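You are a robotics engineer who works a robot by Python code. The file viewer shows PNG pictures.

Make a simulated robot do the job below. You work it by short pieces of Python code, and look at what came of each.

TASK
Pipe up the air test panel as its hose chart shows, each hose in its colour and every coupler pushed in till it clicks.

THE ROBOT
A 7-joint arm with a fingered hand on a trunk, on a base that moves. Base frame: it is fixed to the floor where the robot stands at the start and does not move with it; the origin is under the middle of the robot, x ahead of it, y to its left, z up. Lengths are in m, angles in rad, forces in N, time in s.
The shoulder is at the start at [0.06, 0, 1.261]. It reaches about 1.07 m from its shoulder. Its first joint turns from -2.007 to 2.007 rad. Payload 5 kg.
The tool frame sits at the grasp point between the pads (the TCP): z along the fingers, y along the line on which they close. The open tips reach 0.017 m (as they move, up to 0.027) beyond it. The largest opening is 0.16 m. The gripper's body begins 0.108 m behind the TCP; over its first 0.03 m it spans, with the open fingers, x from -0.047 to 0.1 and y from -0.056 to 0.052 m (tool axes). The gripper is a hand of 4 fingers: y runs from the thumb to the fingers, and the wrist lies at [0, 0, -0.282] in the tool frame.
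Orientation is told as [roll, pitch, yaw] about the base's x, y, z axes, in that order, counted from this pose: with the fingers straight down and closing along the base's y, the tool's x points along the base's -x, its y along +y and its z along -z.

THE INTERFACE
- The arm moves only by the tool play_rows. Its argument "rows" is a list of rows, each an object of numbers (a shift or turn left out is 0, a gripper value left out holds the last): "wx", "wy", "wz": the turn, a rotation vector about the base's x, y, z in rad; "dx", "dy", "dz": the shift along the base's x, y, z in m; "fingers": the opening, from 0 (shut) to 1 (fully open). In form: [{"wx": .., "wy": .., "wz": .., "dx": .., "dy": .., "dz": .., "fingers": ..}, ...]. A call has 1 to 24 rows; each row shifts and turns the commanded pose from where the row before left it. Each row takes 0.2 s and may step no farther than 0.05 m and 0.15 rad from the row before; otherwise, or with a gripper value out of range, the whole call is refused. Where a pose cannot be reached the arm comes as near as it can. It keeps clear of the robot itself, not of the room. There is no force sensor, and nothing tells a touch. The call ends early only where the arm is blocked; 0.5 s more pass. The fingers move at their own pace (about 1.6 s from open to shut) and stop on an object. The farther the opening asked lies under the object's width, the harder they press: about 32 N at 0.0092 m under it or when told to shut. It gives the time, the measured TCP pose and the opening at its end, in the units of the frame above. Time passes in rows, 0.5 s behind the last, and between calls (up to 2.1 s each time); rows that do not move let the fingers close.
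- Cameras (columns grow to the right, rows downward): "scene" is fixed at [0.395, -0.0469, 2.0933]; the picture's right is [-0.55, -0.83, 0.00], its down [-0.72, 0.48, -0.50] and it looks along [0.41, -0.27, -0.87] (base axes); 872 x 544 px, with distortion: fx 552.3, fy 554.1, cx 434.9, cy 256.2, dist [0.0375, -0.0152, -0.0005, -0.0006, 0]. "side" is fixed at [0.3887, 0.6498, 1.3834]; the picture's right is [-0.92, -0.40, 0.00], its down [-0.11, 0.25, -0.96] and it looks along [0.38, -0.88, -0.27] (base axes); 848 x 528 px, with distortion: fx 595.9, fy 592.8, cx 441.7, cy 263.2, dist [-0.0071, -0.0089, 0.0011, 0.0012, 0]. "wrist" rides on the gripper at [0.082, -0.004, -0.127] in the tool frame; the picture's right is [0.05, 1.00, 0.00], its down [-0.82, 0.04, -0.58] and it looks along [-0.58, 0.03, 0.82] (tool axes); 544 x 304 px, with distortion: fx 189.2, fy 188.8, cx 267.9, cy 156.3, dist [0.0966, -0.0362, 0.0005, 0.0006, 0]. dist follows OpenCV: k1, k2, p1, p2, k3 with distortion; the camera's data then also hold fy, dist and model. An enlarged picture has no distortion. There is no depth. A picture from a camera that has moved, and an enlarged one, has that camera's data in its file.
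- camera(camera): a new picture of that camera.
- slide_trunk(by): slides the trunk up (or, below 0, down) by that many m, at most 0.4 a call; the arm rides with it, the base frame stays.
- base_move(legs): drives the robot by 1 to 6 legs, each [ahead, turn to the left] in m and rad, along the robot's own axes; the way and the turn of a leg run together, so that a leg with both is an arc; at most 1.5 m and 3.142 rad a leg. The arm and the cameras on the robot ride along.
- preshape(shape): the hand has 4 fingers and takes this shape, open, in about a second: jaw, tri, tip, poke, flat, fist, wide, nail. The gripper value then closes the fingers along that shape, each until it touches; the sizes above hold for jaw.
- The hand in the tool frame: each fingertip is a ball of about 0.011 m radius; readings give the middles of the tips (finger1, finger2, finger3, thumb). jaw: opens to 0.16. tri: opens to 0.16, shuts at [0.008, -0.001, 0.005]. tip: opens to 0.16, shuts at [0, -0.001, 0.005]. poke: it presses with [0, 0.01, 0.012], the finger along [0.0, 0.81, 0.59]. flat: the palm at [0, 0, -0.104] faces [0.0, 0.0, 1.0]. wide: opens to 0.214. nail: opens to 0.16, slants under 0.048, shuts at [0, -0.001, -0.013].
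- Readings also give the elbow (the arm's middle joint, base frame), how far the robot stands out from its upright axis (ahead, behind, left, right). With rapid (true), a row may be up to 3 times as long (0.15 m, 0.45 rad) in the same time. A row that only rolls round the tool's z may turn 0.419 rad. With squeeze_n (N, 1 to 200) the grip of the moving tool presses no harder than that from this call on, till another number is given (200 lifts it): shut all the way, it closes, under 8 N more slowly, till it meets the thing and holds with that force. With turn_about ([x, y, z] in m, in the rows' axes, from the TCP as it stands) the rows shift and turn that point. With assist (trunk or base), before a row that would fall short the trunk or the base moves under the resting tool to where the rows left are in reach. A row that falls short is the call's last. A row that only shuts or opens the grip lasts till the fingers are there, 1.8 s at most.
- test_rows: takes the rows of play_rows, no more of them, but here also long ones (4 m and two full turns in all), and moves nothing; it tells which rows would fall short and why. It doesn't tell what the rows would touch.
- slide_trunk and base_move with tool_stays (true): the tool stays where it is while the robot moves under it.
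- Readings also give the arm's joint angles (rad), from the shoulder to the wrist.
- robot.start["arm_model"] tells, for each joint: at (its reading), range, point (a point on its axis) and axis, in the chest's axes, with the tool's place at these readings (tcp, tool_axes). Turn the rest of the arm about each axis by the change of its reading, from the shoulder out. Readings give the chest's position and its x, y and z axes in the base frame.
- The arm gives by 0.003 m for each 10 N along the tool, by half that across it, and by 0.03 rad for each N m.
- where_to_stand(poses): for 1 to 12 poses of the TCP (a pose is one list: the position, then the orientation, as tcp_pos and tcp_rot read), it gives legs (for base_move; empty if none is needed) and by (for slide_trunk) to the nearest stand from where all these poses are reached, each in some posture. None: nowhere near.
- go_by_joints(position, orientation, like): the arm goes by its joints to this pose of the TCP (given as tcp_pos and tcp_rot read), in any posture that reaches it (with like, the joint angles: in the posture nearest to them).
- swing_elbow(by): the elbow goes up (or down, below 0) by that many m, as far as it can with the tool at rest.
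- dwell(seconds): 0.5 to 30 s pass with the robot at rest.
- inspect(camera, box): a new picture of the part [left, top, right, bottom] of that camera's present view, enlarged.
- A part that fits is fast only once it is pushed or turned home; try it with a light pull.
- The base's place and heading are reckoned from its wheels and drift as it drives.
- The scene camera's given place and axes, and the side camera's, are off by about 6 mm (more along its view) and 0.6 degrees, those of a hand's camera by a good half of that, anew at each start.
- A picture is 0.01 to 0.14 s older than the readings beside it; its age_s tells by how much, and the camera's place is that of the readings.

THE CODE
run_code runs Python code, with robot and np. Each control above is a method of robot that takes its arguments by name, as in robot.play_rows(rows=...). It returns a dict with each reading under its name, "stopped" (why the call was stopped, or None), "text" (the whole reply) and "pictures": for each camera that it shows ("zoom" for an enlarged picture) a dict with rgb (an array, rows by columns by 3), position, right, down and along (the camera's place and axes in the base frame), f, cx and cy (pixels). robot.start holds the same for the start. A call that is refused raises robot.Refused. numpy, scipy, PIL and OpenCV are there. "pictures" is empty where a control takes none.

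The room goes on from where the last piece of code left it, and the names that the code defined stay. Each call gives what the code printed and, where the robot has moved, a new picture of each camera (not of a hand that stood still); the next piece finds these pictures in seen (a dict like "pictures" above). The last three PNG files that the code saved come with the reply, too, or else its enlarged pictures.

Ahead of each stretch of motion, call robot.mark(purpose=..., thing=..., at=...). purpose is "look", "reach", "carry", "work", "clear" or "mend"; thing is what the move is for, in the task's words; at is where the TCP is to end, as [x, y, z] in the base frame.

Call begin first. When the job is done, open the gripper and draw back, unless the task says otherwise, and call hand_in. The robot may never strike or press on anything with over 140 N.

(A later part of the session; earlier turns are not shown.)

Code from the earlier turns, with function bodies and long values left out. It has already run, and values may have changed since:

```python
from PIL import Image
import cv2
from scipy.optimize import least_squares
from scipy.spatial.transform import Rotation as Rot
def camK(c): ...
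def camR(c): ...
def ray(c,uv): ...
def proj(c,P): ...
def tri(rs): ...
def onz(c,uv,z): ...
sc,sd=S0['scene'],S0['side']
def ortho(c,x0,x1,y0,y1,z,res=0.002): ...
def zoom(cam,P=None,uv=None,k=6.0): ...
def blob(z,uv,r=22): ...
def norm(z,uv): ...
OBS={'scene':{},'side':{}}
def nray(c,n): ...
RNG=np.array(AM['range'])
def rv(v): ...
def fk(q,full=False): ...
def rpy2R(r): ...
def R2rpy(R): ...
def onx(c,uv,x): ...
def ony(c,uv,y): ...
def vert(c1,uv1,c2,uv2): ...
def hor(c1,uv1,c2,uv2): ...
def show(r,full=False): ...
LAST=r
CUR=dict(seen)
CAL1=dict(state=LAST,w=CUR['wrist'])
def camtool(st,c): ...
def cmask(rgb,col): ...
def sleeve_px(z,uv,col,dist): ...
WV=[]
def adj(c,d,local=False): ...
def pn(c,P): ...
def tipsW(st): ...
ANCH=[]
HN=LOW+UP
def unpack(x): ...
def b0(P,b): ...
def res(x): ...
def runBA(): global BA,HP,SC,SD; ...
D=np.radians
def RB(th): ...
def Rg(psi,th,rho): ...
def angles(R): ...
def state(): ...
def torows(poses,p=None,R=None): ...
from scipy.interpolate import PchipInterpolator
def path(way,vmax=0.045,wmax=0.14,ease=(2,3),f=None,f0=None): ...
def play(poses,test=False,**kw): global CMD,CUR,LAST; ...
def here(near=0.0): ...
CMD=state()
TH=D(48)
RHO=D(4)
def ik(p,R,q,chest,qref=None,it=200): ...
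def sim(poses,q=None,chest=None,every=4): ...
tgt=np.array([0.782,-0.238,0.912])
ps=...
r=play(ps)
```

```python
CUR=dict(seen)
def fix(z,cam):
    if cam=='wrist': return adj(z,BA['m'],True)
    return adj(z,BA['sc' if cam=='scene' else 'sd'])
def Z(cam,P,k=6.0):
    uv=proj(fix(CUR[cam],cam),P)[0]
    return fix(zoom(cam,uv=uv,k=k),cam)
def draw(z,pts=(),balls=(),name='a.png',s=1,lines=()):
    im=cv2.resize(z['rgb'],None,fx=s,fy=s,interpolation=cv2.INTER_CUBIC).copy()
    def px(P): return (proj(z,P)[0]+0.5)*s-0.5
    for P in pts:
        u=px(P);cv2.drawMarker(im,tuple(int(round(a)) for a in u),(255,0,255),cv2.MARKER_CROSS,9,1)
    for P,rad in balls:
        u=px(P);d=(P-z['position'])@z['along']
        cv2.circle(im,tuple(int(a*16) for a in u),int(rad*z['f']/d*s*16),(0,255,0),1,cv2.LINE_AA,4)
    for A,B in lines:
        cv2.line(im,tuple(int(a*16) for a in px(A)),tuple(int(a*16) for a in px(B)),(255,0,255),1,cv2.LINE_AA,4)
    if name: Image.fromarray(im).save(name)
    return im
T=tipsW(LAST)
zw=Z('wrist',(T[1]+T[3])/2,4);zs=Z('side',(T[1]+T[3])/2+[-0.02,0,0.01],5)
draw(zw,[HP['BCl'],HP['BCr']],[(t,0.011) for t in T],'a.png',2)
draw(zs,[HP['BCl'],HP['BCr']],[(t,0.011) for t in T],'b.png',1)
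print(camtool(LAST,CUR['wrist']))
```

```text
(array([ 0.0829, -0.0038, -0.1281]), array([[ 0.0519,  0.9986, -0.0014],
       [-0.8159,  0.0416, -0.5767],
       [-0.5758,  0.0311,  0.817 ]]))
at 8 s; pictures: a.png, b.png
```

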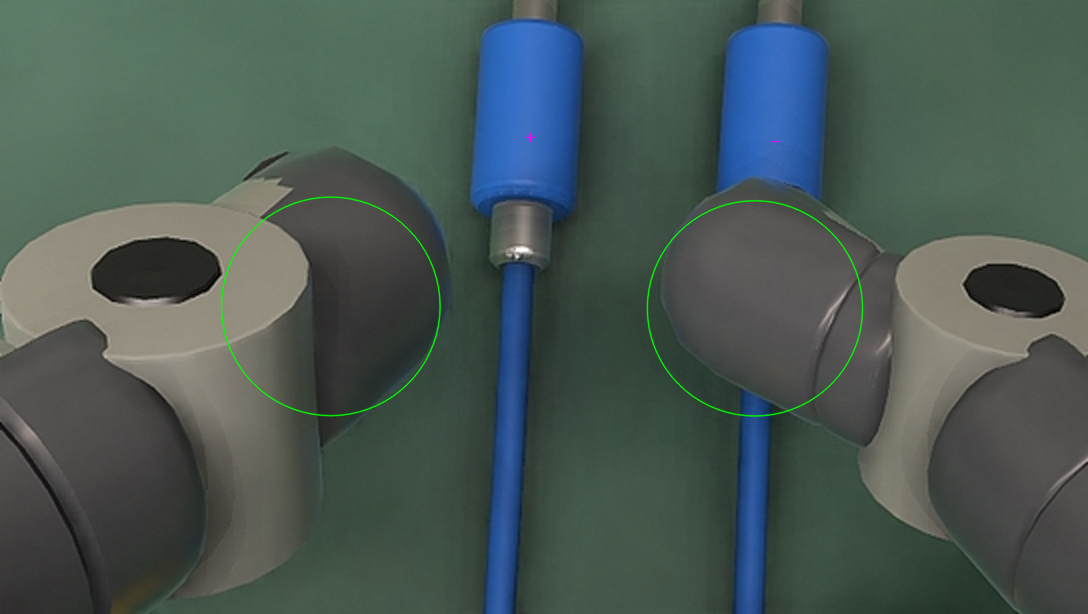

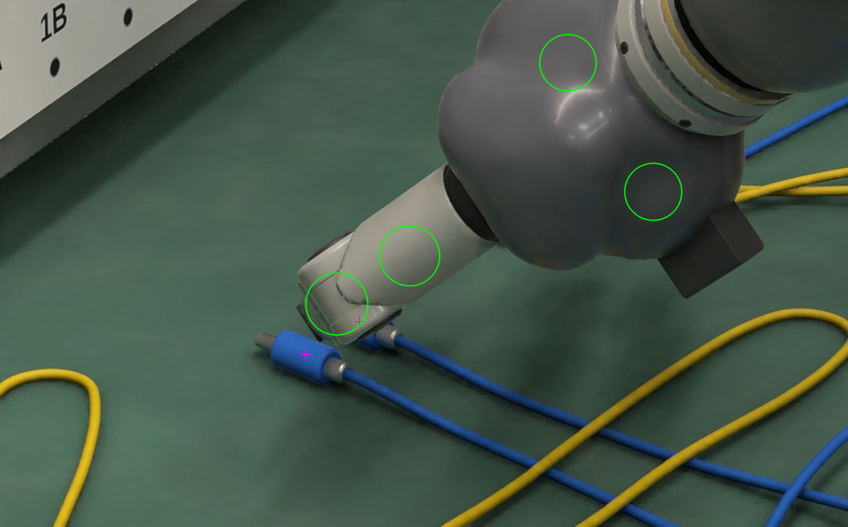

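```python
o={}
for n in ['BCl','BLf','BLn']:
    P=HP[n];z=zoom('wrist',P)
    q,_=sleeve_px(z,proj(z,P)[0],n[0],(P-z['position'])@z['along']);o[n]=norm(z,q);print(n,q-proj(z,P)[0])
WV.append(dict(cam=CUR['wrist'],obs=o,base=1,st=LAST))
# nominal mount
MT=np.mean([camtool(v['st'],v['cam'])[0] for v in WV],0);MR=Rot.from_matrix([camtool(v['st'],v['cam'])[1] for v in WV]).mean().as_matrix()
MT=(MT*3+np.array([0.082,-0.004,-0.127])*3)/6
print(MT,MR)
def toolpose(st,c):
    p1,R1=np.array(st['tcp_pos']),rpy2R(st['tcp_rot'])
    R2=camR(c).T@MR;R=Rot.from_matrix([R1,R2]).mean().as_matrix()
    p2=c['position']-R@MT
    return (p1+p2)/2,R
def wcam(p,R,m,c=None):
    Rc=MR@R.T;e=dict(c or {});e.update(position=p+R@MT,right=Rc[0],down=Rc[1],along=Rc[2]);return adj(e,m,True)
TIPOBS=[(np.array([0,0.0108+0.011,0.006]),norm(zw,(np.array([767,282])+.5)/2-.5)),(np.array([0,-0.0108-0.013,0.004]),norm(zw,(np.array([327,270])+.5)/2-.5))]
def res(x):
    d=unpack(x);P=d['P'];r=[]
    C={'scene':adj(sc,d['sc']),'side':adj(sd,d['sd'])}
    for cam in C:
        for n,o in OBS[cam].items(): r+=list((pn(C[cam],P[n])[0]-o)/(0.00015 if n in HN else 0.0007))
    for v,dw in zip(WV,d['w']):
        if 'tp' not in v: v['tp']=toolpose(v['st'],v['cam'])
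        c=wcam(v['tp'][0]+dw[:3],rv(dw[3:])@v['tp'][1],d['m'])
        for n,o in v['obs'].items():
            Q=P[n] if v['base'] else b0(P[n],-d['b'])
            r+=list((pn(c,Q)[0]-o)/(0.0006 if n in HN else 0.002))
        r+=list(dw/np.array([.0007]*3+[.002]*3))
    c=wcam(np.zeros(3),np.eye(3),d['m'])
    for Q,o in TIPOBS: r+=list((pn(c,Q)[0]-o)/0.004)
    for cam,Q,o,bs in ANCH:
        r+=list((pn(C[cam],Q if bs else b0(Q,d['b']))[0]-o)/0.0015)
    r+=list(d['sc']/np.array([.007]*3+[.01]*3))+list(d['sd']/np.array([.007]*3+[.01]*3))+list(d['m']/np.array([.0035]*3+[.006]*3))+list(d['b']/np.array([.003,.003,.004]))
    r.append(d['misc'][5]/0.001)
    return np.array(r)
s=runBA();print(HP['BCl'],HP['2A'])
def fix(z,cam):
    if cam=='wrist':
        p,R=toolpose(LAST,z);return wcam(p,R,BA['m'],z)
    return adj(z,BA['sc' if cam=='scene' else 'sd'])
p,R=toolpose(LAST,CUR['wrist'])
def tipsN(p,R,w): return p+np.array([[0.03,0.125,-0.015],[0,w/2+0.011,0.006],[-0.03,0.125,-0.015],[0,-w/2-0.013,0.004]])@R.T
T=tipsN(p,R,0.0216);RAD=[.011,.011,.011,.013]
zw=Z('wrist',(T[1]+T[3])/2+[0.01,0,0],4)
draw(zw,[HP['BCl'],HP['BCr']],list(zip(T,RAD)),'a.png',2);
```

```text
BCl [-0.9776 -8.0515]
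BLf [-14.8514  -9.3127]
BLn [-14.9782  -9.8165]
[ 0.0821 -0.0043 -0.1277] [[ 0.0528  0.9986  0.0004]
 [-0.816   0.0433 -0.5765]
 [-0.5757  0.0301  0.8171]]
rms 0.35957476275428046 max 1.3664706655929504
sc [ 0.004   0.0035 -0.0018 -0.0079 -0.0051  0.0065]
sd [-0.0065  0.0015 -0.0003  0.0013 -0.0015 -0.0026]
m [-0.0004  0.001   0.0008  0.0015 -0.0007 -0.0019]
b [ 0.0011 -0.0014  0.0016]
w [[-0.0003  0.      0.      0.      0.0003  0.0007]
 [-0.0001 -0.     -0.0006  0.0001 -0.0005 -0.0005]
 [ 0.0001  0.      0.0001  0.0001 -0.0002 -0.0003]]
misc [ 0.9485 -0.0013  0.9439  1.0638  0.8672  0.0001] [0.0013 0.003  0.0011 0.0009 0.0013 0.0002] sg y 0.0011261280549378315 sg m [0.0006 0.0006 0.0009 0.0019 0.0019 0.0026]
[ 0.8176 -0.247   0.8672] [ 0.9484 -0.3533  0.9439]
at 8 s; pictures: a.png
```

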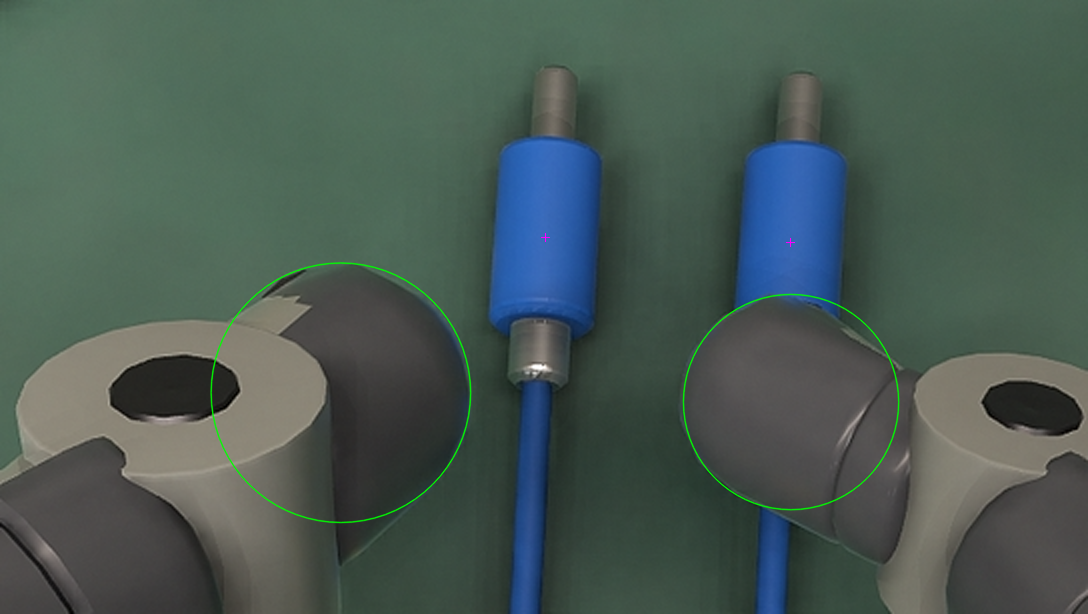

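```python
from skimage import measure as _m
```

```text
Traceback (most recent call last):
  File "code23", line 2, in <module>
    from skimage import measure as _m
ModuleNotFoundError: No module named 'skimage'
at 8 s; pictures: none, as the robot has not moved
```

```python
SL,SR,CH=0.024,0.0075,0.0007
NL,NR,FL,FR=0.013,0.003,0.008,0.0042
def dirv(psi,el): return np.array([np.cos(psi)*np.cos(el),np.sin(psi)*np.cos(el),np.sin(el)])
def rings(c,a,prof,n=48):
    u=np.cross(a,[0.01,0.02,1]);u/=np.linalg.norm(u);v=np.cross(a,u);t=np.linspace(0,2*np.pi,n,endpoint=False)
    C=np.outer(np.cos(t),u)+np.outer(np.sin(t),v)
    return np.vstack([c+a*s+r*C for s,r in prof])
def pxs(z,P): return pn(z,P)*z['f']+np.array([z['cx'],z['cy']])
def hull(z,c,a,prof):
    q=pxs(z,rings(c,a,prof));return q[cv2.convexHull(q.astype(np.float32),returnPoints=False)[:,0]]
def sprof(L=None,r=None):
    L=L or SL;r=r or SR
    return [(-L/2,r-CH),(-L/2+CH,r),(L/2-CH,r),(L/2,r-CH)]
def sdist(H,pts):
    E=np.roll(H,-1,0)-H;ok=np.linalg.norm(E,axis=1)>1e-6;E=E[ok];H=H[ok]
    N=np.stack([E[:,1],-E[:,0]],1);N/=np.linalg.norm(N,axis=1)[:,None]
    if ((H.mean(0)-H[0])@N[0])>0: N=-N
    return (pts@N.T-(H*N).sum(1)).max(1)
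def cscore(rgb,col):
    r,g,b=[rgb[...,i].astype(np.float32) for i in range(3)]
    s={'B':(b-np.maximum(r,g*0.85))/(b+25),'Y':(np.minimum(r,g*1.15)-b)/(r+25)-0.1,'R':(r-np.maximum(g,b))/(r+25)}[col]
    return cv2.GaussianBlur(s,(0,0),0.8)
THR={'B':0.2,'Y':0.3,'R':0.25}
def edges(z,col):
    s=cv2.resize(cscore(z['rgb'],col),None,fx=3,fy=3,interpolation=cv2.INTER_CUBIC)
    cs,_=cv2.findContours((s>THR[col]).astype(np.uint8),cv2.RETR_LIST,cv2.CHAIN_APPROX_NONE)
    cs=[c[:,0] for c in cs if len(c)>60]
    if not cs: return np.zeros((0,2))
    p=(np.vstack(cs)[::3]+0.5)/3-0.5;H,W=z['rgb'].shape[:2]
    return p[(p[:,0]>2)&(p[:,1]>2)&(p[:,0]<W-3)&(p[:,1]<H-3)]
def fitc(zs,col,c,psi,el=0.0,free=(0,1,3),dims=False,gates=(0.004,0.002,0.001),prior=None):
    x=np.array([*c,psi,el,SL,SR]);free=list(free)+([5,6] if dims else [])
    E=[edges(z,col) for z in zs];x0=x.copy()
    for g in gates:
        sc_=[((x[:3]-z['position'])@z['along'])/z['f'] for z in zs]
        sel=[e[np.abs(sdist(hull(z,x[:3],dirv(x[3],x[4]),sprof(x[5],x[6])),e))*k<g] for z,e,k in zip(zs,E,sc_)]
        def f(v):
            y=x.copy();y[free]=v
            r=[sdist(hull(z,y[:3],dirv(y[3],y[4]),sprof(y[5],y[6])),e)*k/(g/5) for z,e,k in zip(zs,sel,sc_) if len(e)]
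            return np.concatenate(r)
        s=least_squares(f,x[free],x_scale=np.array([.001]*3+[.05,.05,.001,.001])[free],loss='cauchy',diff_step=None,max_nfev=40)
        x[free]=s.x
    return x,np.median(np.abs(s.fun))*g/5,[len(e) for e in sel]
def overlay(z,c,a,name=None,s=2,pts=(),balls=()):
    im=draw(z,pts,balls,None,s)
    for prof in (sprof(),[(SL/2,NR),(SL/2+NL-.0006,NR),(SL/2+NL,NR-.0006)],[(-SL/2,FR),(-SL/2-FL,FR)]):
        H=(hull(z,c,a,prof)+.5)*s-.5
        cv2.polylines(im,[(H*16).astype(np.int32)],True,(255,255,255),1,cv2.LINE_AA,4)
    if name: Image.fromarray(im).save(name)
    return im
x,e,n=fitc([zw],'B',HP['BCl'],D(-16),dims=True);print(x,np.degrees(x[3]),e,n)
overlay(zw,x[:3],dirv(x[3],x[4]),'a.png');
x2,e,n=fitc([zw],'B',HP['BCr'],D(-16));print(x2,np.degrees(x2[3]),e,n)
```

```text
[ 0.8173 -0.247   0.8672 -0.2973  0.      0.024   0.007 ] -17.03609573990828 3.081937566083755e-05 [250]
[ 0.8101 -0.2791  0.8672 -0.3963  0.      0.024   0.0075] -22.708032712304217 0.0003058899765992174 [204]
at 8 s; pictures: a.png
```

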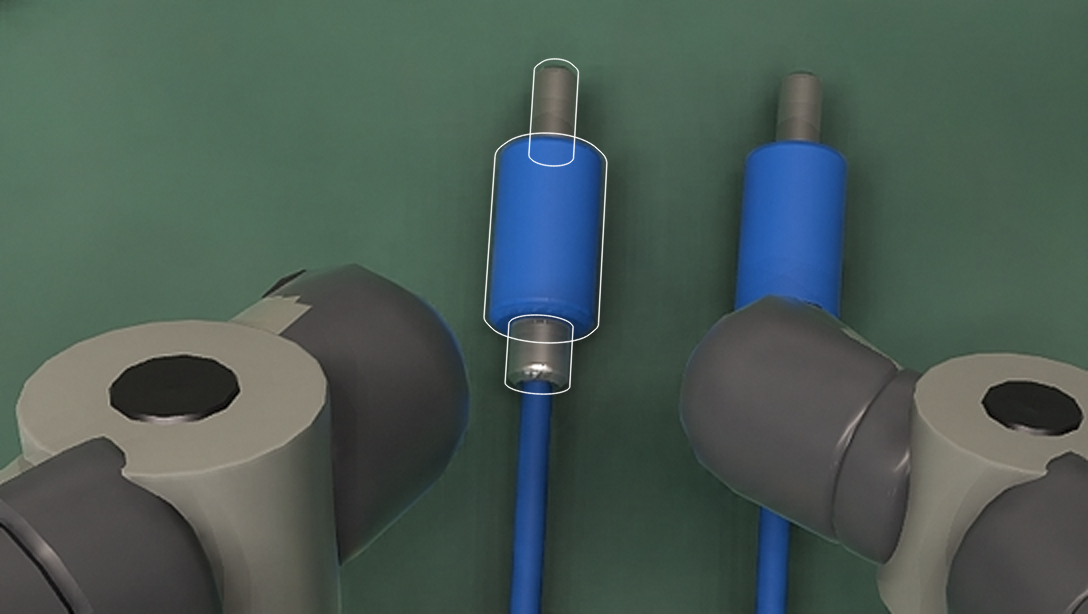

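```python
SR=0.007;NL=0.012;NR=0.0029;FR=0.004;ZT=0.8602
TH=D(42);RHO=D(2)
def gpose(c,psi,th=None,rho=None,back=0.004,lat=0.0,press=0.0003):
    th=TH if th is None else th;rho=RHO if rho is None else rho
    R=Rg(psi,th,rho);d=dirv(psi,0);l=np.array([-d[1],d[0],0])
    T=tipsN(np.zeros(3),R,0.014);low=(T[:,2]-np.array(RAD)).min()
    pin=R@np.array([0,0,0.005])
    p=np.array([c[0],c[1],0])-back*d+lat*l-np.array([pin[0],pin[1],0]);p[2]=ZT-low-press
    return p,np.array([psi,th,rho]),d
def bias():
    p,R=toolpose(LAST,CUR['wrist']);return CMD[0]-p
print('bias',bias())
g,a,d=gpose(x[:3],x[3],lat=0.003)
print(g)
ps=path([here(),(g-0.02*d+[0,0,0.005],a),(g,a)],vmax=0.012,ease=(1,2))
print(len(ps))
robot.mark(purpose='reach',thing='blue hose coupler',at=g.tolist())
r=play(ps);show(r)
```

```text
bias [ 0.0009 -0.0009 -0.0002]
[ 0.8112 -0.2418  0.8766]
6
t 9.5 stop None tcp [ 0.8092 -0.2419  0.8791] rot [0.043 0.74  2.875] w 0.0228
 tips [[0.0294, 0.1252, -0.0154], [0.0003, 0.0208, 0.0061], [-0.0299, 0.1246, -0.0151], [-0.0004, -0.0221, 0.0034]]
 q [-0.126, 1.051, -0.607, 2.105, -0.215, -0.873, 2.536] elbow [0.6021, 0.0236, 1.4245] chest [0.1912, 0.0009, 1.2612]
at 10 s; pictures: scene, wrist, side
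```

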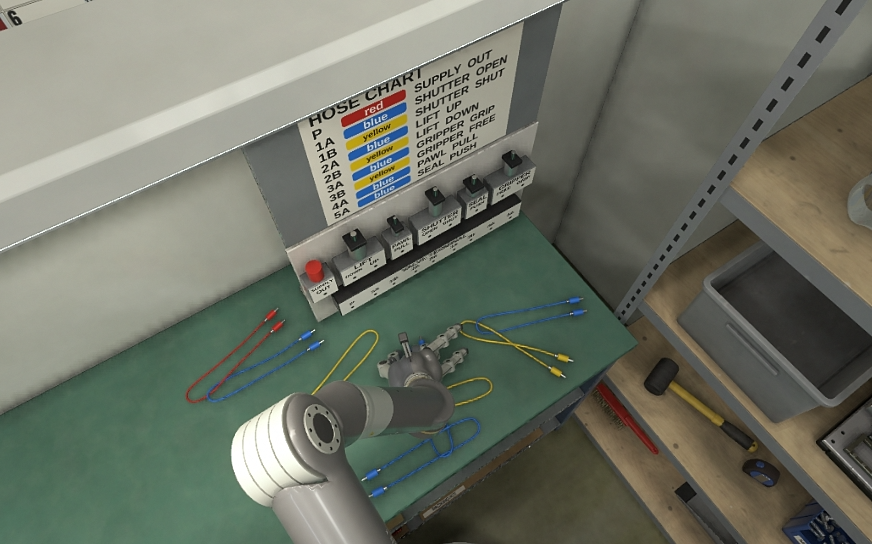

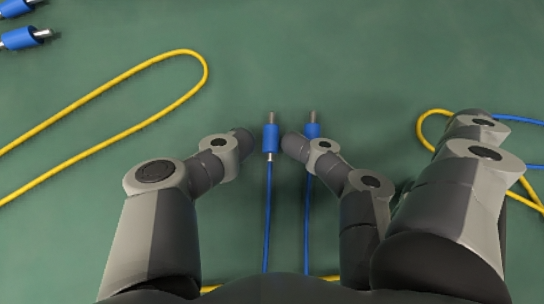

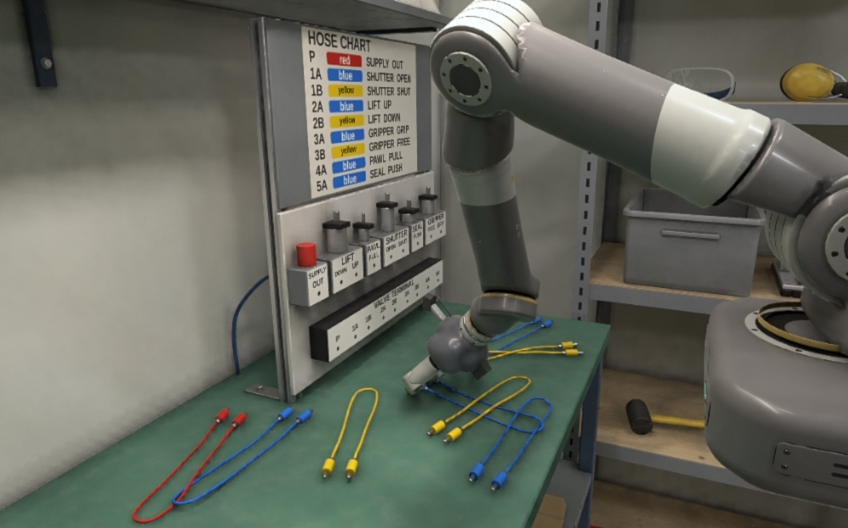

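```python
CUR=dict(seen)
p,R=toolpose(LAST,CUR['wrist']);print(p,np.degrees(angles(R)),'cmd',CMD[0],np.degrees(angles(CMD[1])))
T=tipsN(p,R,0.0216)
zw=Z('wrist',HP['BCl'],6);zs=Z('side',HP['BCl'],6)
xx,e,n=fitc([zw],'B',x[:3],x[3],free=(0,1,2,3));print(xx,e,n,'tips',T)
overlay(zw,xx[:3],dirv(xx[3],xx[4]),'a.png',balls=list(zip(T,RAD)));
overlay(zs,x[:3],dirv(x[3],x[4]),'b.png',s=1,balls=list(zip(T,RAD)));
zc=Z('scene',HP['BCl']+[-0.02,-0.05,0],6);draw(zc,[],list(zip(T,RAD)),'c.png');
```

```text
[ 0.8101 -0.242   0.8789] [-16.9299  42.2913   1.7918] cmd [ 0.8112 -0.2418  0.8766] [-17.0361  42.       2.    ]
[ 0.8178 -0.2473  0.8661 -0.2963  0.      0.024   0.007 ] 3.648440614261462e-05 [495] tips [[ 0.7855 -0.3641  0.9141]
 [ 0.8075 -0.2641  0.8751]
 [ 0.7427 -0.3524  0.8737]
 [ 0.8195 -0.2201  0.8752]]
at 10 s; pictures: a.png, b.png, c.png
```

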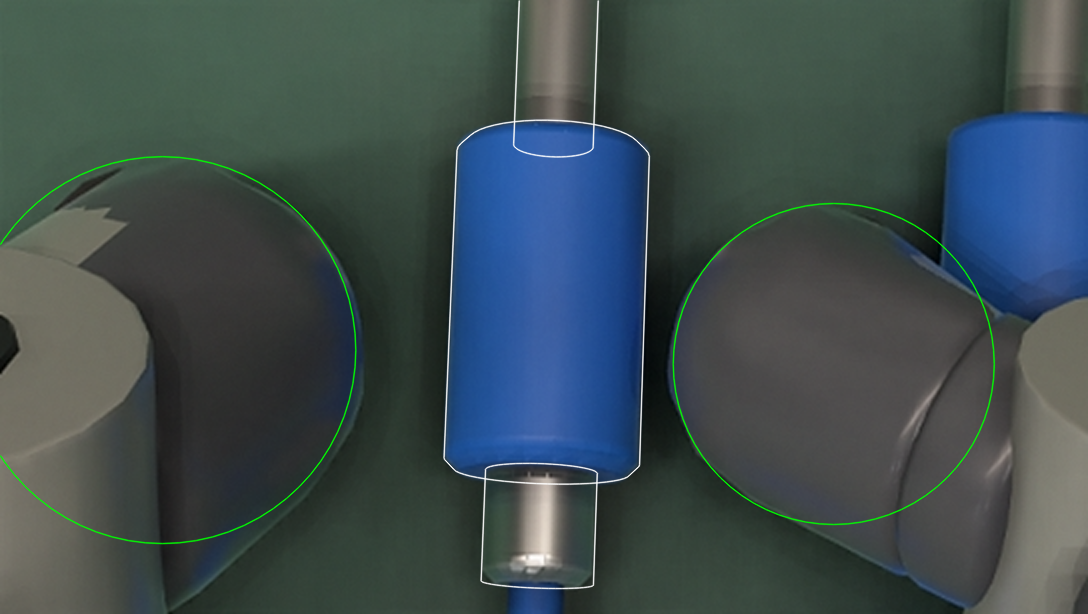

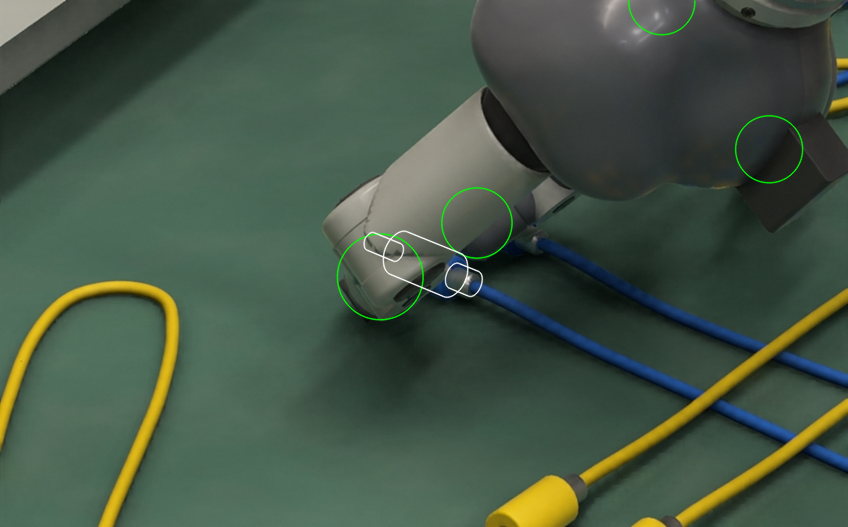

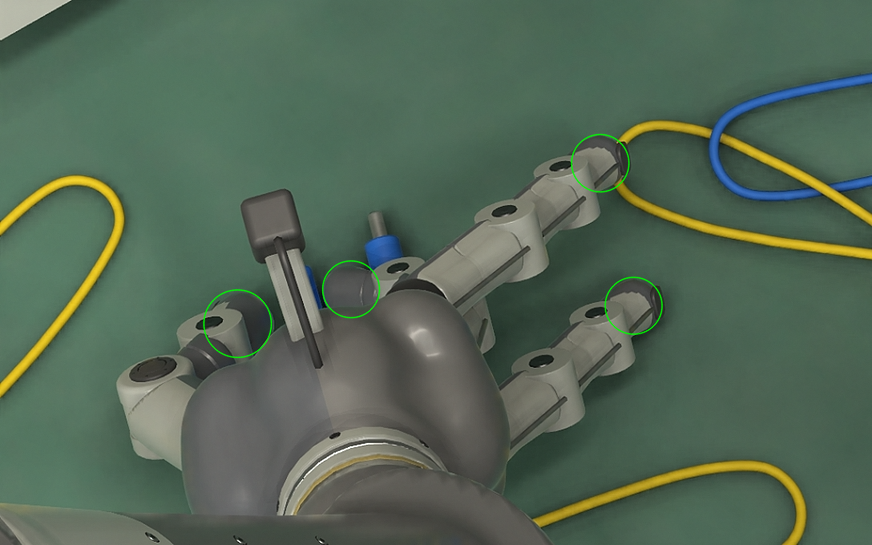

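```python
wt=wcam(np.zeros(3),np.eye(3),BA['m'],CUR['wrist'])
for n,uv,xo in [('thumb DIP',(218,142.5),0.0135),('thumb PIP',(155,171),0.015),('f2 DIP',(325,144.5),0.0115),('f2 PIP',(371,181),0.0125),('f1 DIP',(483,121),0.0415),('f1 PIP',(485,152),0.0425)]:
    P=onx(wt,uv,xo);print(n,P,'height over TCP of axis middle',(R@np.array([P[0]-0.013,P[1],P[2]]))[2])
im=Image.fromarray(zs['rgb']).crop((280,130,560,350)).resize((1120,880),Image.BICUBIC);im.save('a.png')
print(LAST['text'])
```

```text
thumb DIP [ 0.0135 -0.0342 -0.019 ] height over TCP of axis middle 0.013278048152228734
thumb PIP [ 0.015  -0.0583 -0.0516] height over TCP of axis middle 0.03765754430312805
f2 DIP [ 0.0115  0.0397 -0.0122] height over TCP of axis middle 0.009266249760213133
f2 PIP [ 0.0125  0.0545 -0.0501] height over TCP of axis middle 0.038439631785800364
f1 DIP [ 0.0415  0.1084 -0.0325] height over TCP of axis middle 0.04660802775407201
f1 PIP [ 0.0425  0.0794 -0.0648] height over TCP of axis middle 0.07022150355682787
time: 9.5
tcp_pos: [0.8092, -0.2419, 0.8791]
tcp_rot: [0.043, 0.74, 2.875]
width: 0.0228
shape: tip
fingertips: [[0.0294, 0.1252, -0.0154], [0.0003, 0.0208, 0.0061], [-0.0299, 0.1246, -0.0151], [-0.0004, -0.0221, 0.0034]]
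joint angles: [-0.126, 1.051, -0.607, 2.105, -0.215, -0.873, 2.536]
elbow: [0.6021, 0.0236, 1.4245]
joints allow a turn about the tool's z of: [3.142, -2.793]
trunk travel left (down, up): [-0.87, 0.12]
robot x, y, heading: [0.1899, 0.0003, 0.003]
stands out: [0.648, 0.302, 0.345, 0.381]
chest position: [0.1912, 0.0009, 1.2612]
chest axes: [[1.0, 0.0024, 0.0007], [-0.0024, 1.0, -0.0004], [-0.0007, 0.0004, 1.0]]
at 10 s; pictures: a.png
```

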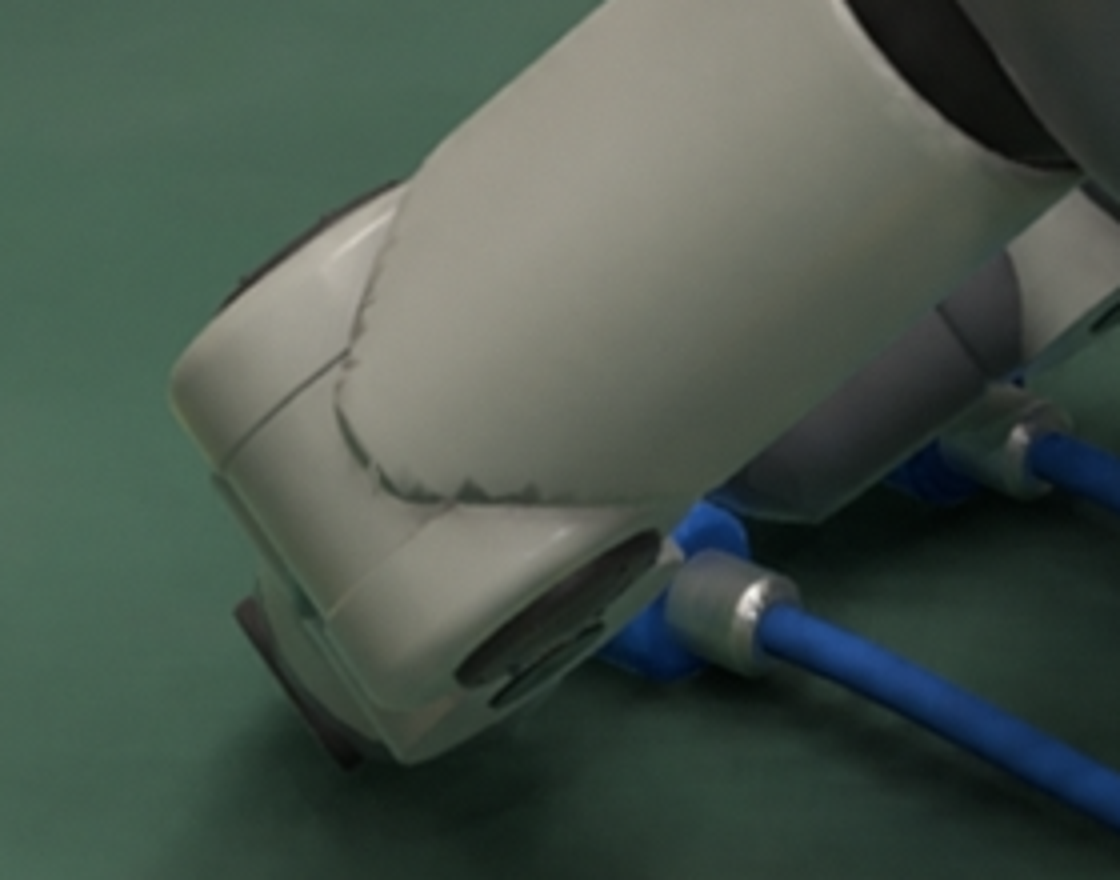

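```python
p0,R0c=CMD
ps=[(p0+[0,0,0.001],R0c,0.0),(p0+[0,0,0.001],R0c,0.0)]+[(p0+[0,0,h],R0c,0.0) for h in (0.001,0.005,0.013,0.023,0.03)]
robot.mark(purpose='carry',thing='blue hose coupler',at=[0.915,-0.353,0.953])
r=play(ps,squeeze_n=12);show(r)
CUR=dict(seen)
```

```text
t 11.5 stop None tcp [ 0.8097 -0.2421  0.9067] rot [0.052 0.734 2.878] w 0.0
 tips [[0.0296, 0.1227, -0.0125], [0.0005, 0.0087, 0.0055], [-0.03, 0.1226, -0.0124], [0.0003, -0.0118, 0.0038]]
 q [-0.141, 0.979, -0.632, 2.136, -0.272, -0.829, 2.538] elbow [0.5895, 0.0248, 1.4481] chest [0.1926, -0.0, 1.2604]
at 11 s; pictures: scene, wrist, side
```

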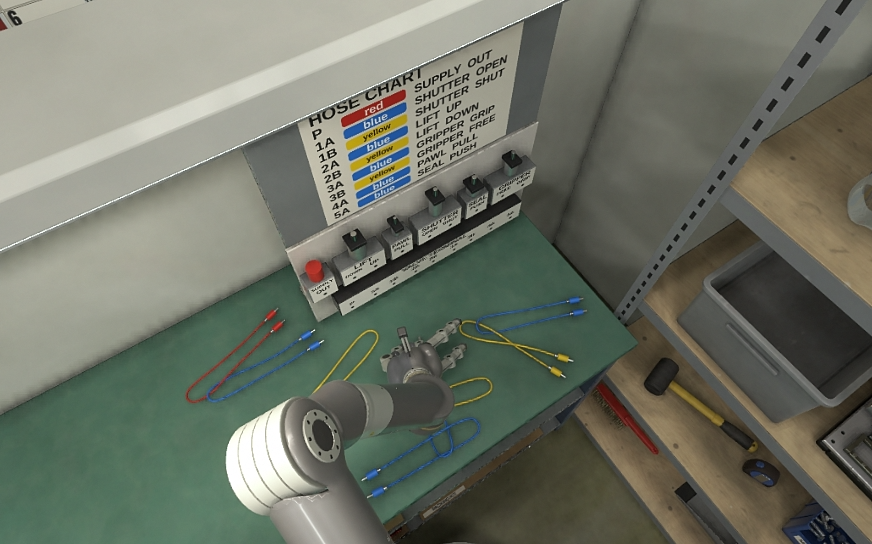

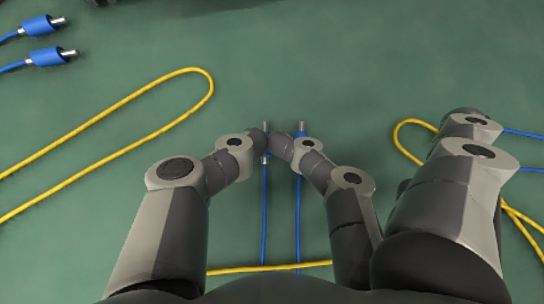

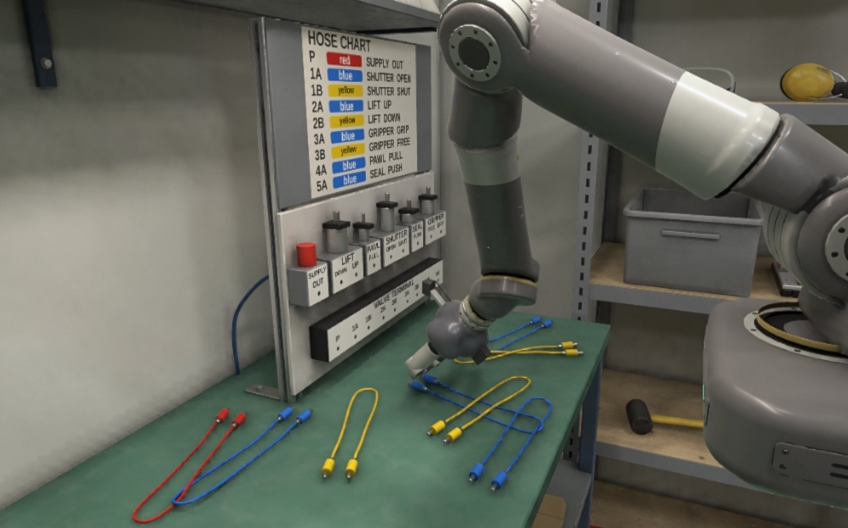

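```python
p,R=toolpose(LAST,CUR['wrist']);print(p,np.degrees(angles(R)))
T=tipsN(p,R,-0.003)
zw=Z('wrist',(T[1]+T[3])/2,6);zs=Z('side',HP['BCl']+[0,0,0.015],6)
xx,e,n=fitc([zs],'B',x[:3]+[0.001,0.003,0],x[3]);print(xx,e,n,'before',x)
draw(zw,[],list(zip(T,RAD)),'a.png',2)
im=overlay(zs,xx[:3],dirv(xx[3],xx[4]),None,s=3,balls=list(zip(T,RAD)))
Image.fromarray(im[300:1200,700:1900]).save('b.png')
```

```text
[ 0.81   -0.2423  0.8927] [-17.0115  42.1253   1.9881]
[ 0.8174 -0.2419  0.8672 -0.2512  0.      0.024   0.007 ] 7.281352347002484e-05 [197] before [ 0.8173 -0.247   0.8672 -0.2973  0.      0.024   0.007 ]
at 11 s; pictures: a.png, b.png
```

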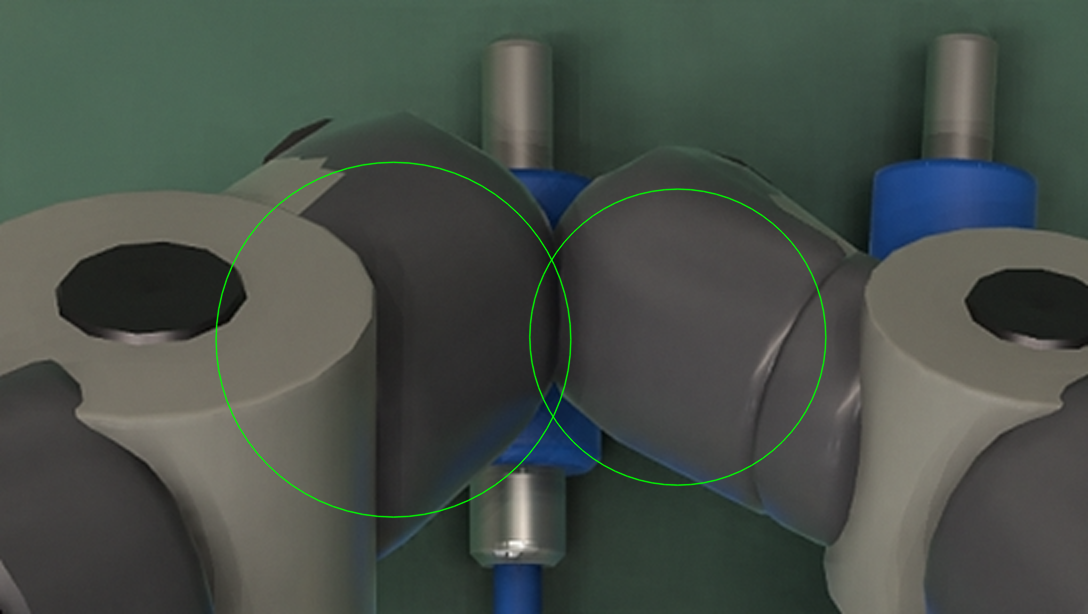

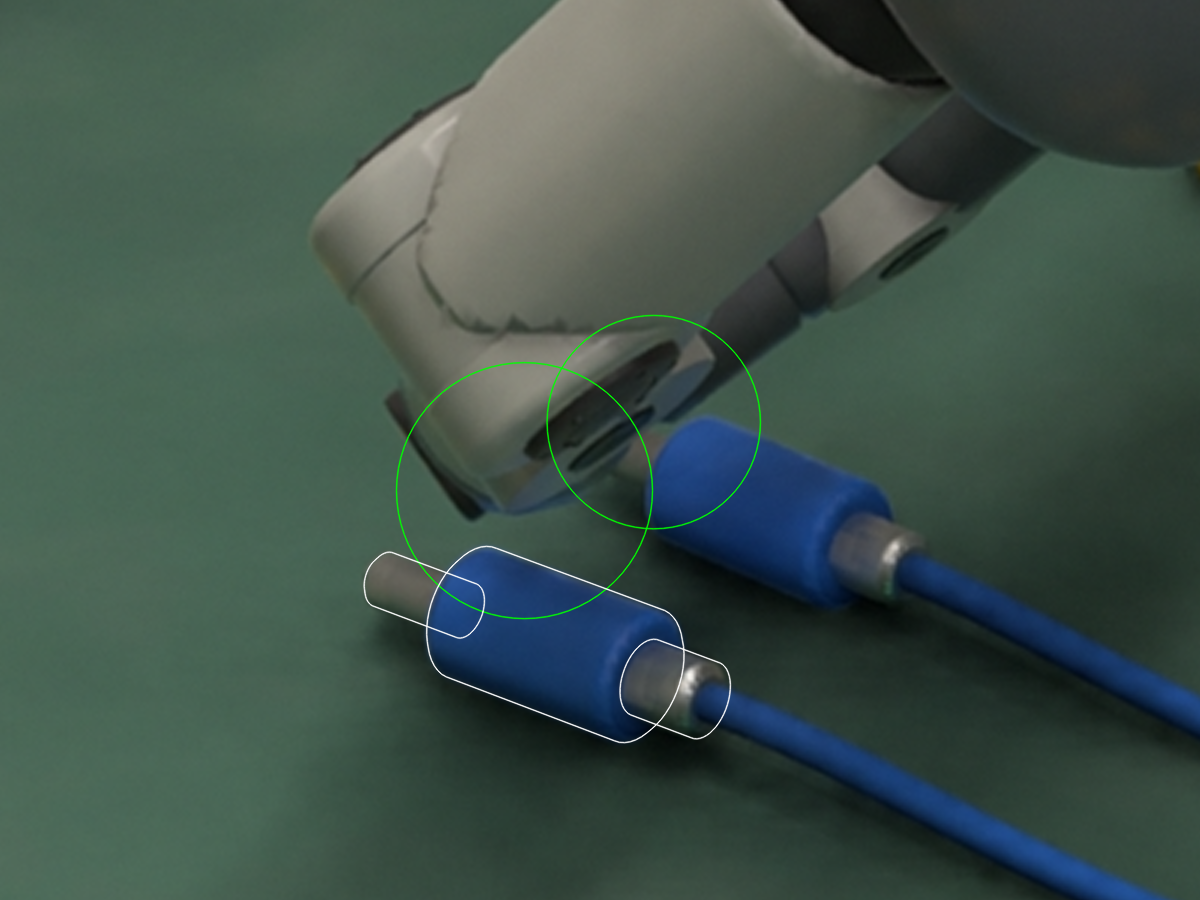

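```python
def refresh():
    for k in ('wrist','side','scene'): CUR[k]=robot.camera(camera=k)['pictures'][k]
refresh()
p,R=toolpose(LAST,CUR['wrist']);print(p,np.degrees(angles(R)))
zw=fix(zw,'wrist') if False else zw
T=tipsN(p,R,-0.003)
zw2=Z('wrist',(T[1]+T[3])/2,6)
draw(zw2,[],list(zip(T,RAD)),'a.png',2)
for uv in [(361.5,233),(391,273)]:
    o,v=ray(zs,uv);o=R.T@(o-p);v=R.T@v
    for y in (-0.024,-0.020,-0.016):
        print(uv,o+v*(y-o[1])/v[1])
im=overlay(zs,xx[:3],dirv(xx[3],xx[4]),None,s=3,balls=list(zip(T,RAD)))
Image.fromarray(im[300:1200,700:1900]).save('b.png')
Image.fromarray(CAL1['side_hand']['rgb'][250:500,220:580]).resize((1080,750),Image.BICUBIC).save('c.png')
```

```text
[ 0.81   -0.2419  0.9061] [-17.1056  42.0922   2.1597]
(361.5, 233) [ 0.0051 -0.024   0.0089]
(361.5, 233) [ 0.006  -0.02    0.0138]
(361.5, 233) [ 0.007  -0.016   0.0186]
(391, 273) [-0.01   -0.024   0.0082]
(391, 273) [-0.0092 -0.02    0.0131]
(391, 273) [-0.0083 -0.016   0.018 ]
at 11 s; pictures: a.png, b.png, c.png
```

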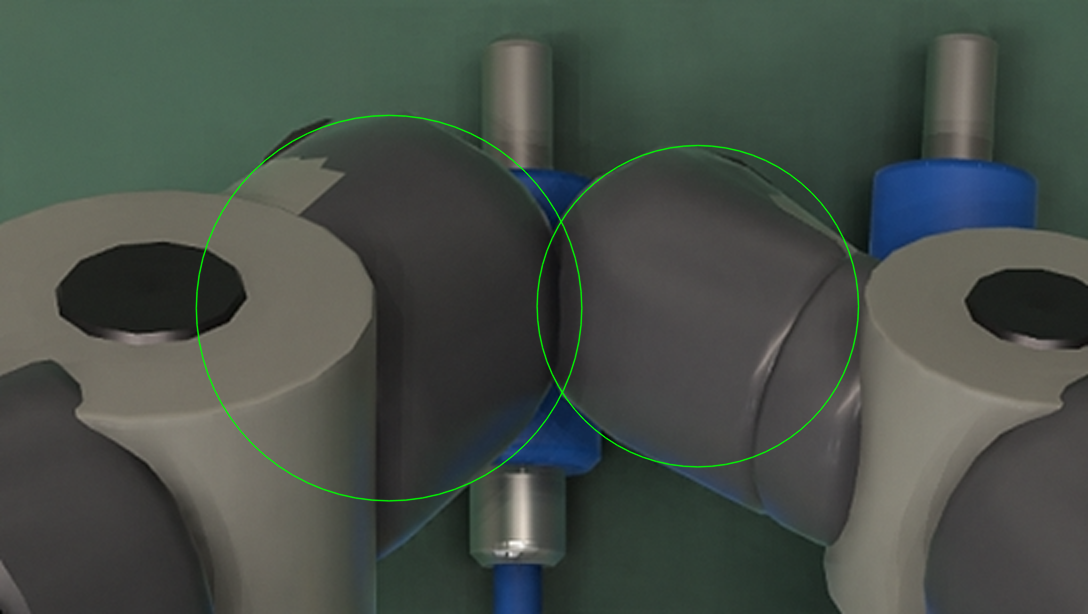

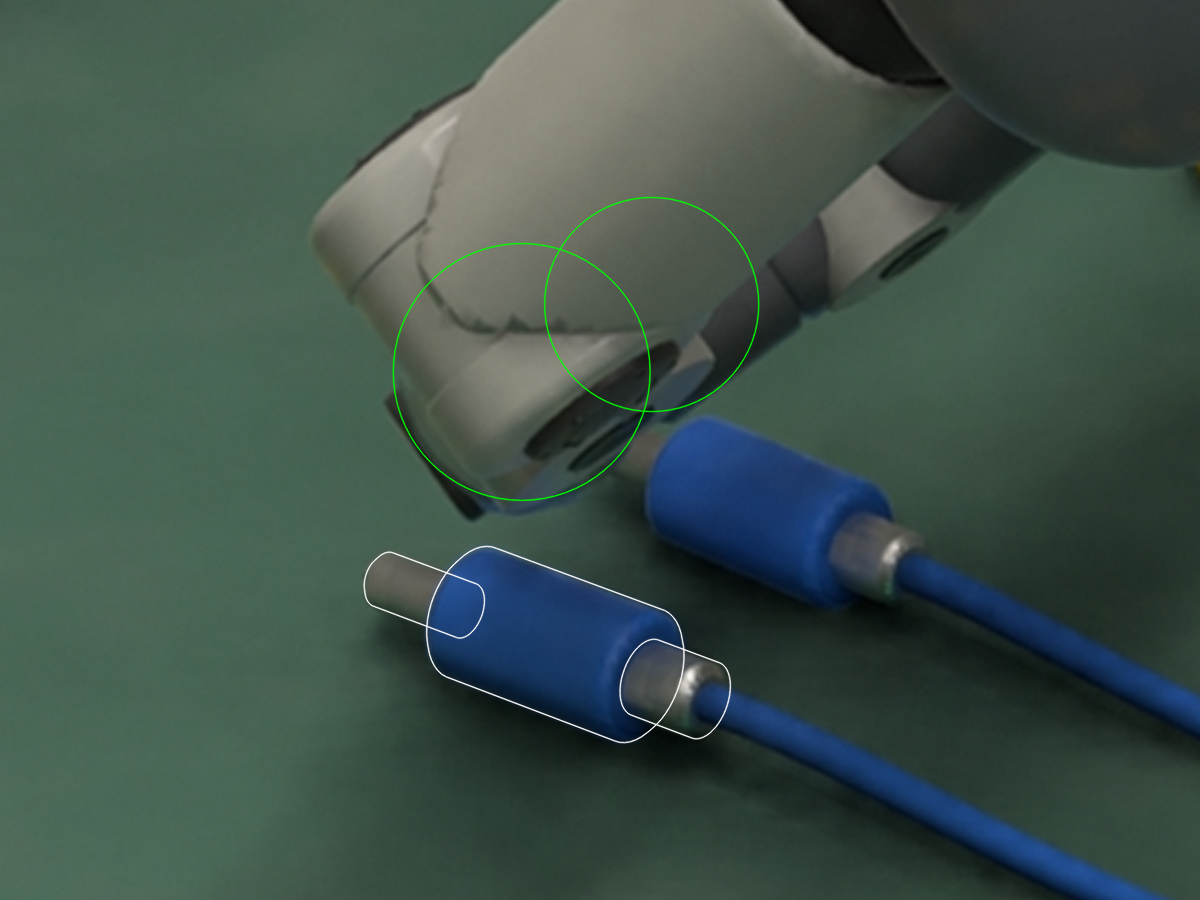

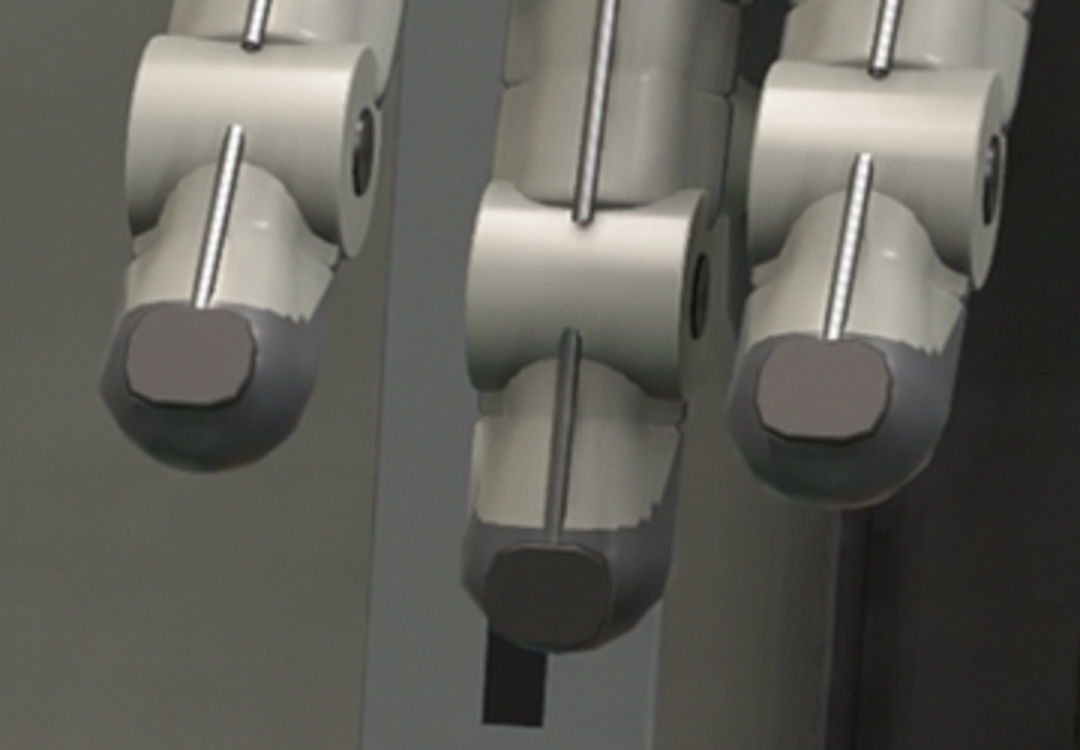

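```python
robot.mark(purpose='mend',thing='blue hose coupler',at=[0.811,-0.24,0.87])
r=robot.preshape(shape='nail');LAST=r;show(r)
r=play([(CMD[0],CMD[1],0.024/0.16)]);show(r)
refresh()
p,R=toolpose(LAST,CUR['wrist']);T=p+np.array(LAST['fingertips'])@R.T
zw=Z('wrist',(T[1]+T[3])/2,3);zs=Z('side',(T[1]+T[3])/2,6);zc=Z('scene',(T[1]+T[3])/2+[0,-0.03,0],6)
draw(zw,[],list(zip(T,RAD)),'a.png',2)
im=draw(zs,[],list(zip(T,RAD)),None,2);Image.fromarray(im[100:900,300:1400]).save('b.png')
draw(zc,[],list(zip(T,RAD)),'c.png',1);
```

```text
t 12.4 stop None tcp [ 0.8095 -0.2421  0.9067] rot [0.052 0.734 2.878] w 0.1594
 tips [[0.0295, 0.1243, -0.0148], [0.0006, 0.0832, 0.0087], [-0.03, 0.1226, -0.0124], [-0.0004, -0.0832, 0.0082]]
 q [-0.141, 0.979, -0.632, 2.136, -0.272, -0.829, 2.538] elbow [0.5895, 0.0248, 1.4481] chest [0.1925, 0.0001, 1.2604]
t 15.5 stop None tcp [ 0.8095 -0.2421  0.9067] rot [0.052 0.734 2.878] w 0.0242
 tips [[0.0295, 0.1215, -0.0114], [0.0004, 0.0205, -0.0122], [-0.03, 0.1226, -0.0124], [0.0001, -0.0256, -0.0139]]
 q [-0.141, 0.979, -0.632, 2.136, -0.272, -0.829, 2.538] elbow [0.5896, 0.0255, 1.4514] chest [0.1925, 0.0001, 1.2604]
at 15 s; pictures: scene, wrist, side, a.png, b.png, c.png
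```

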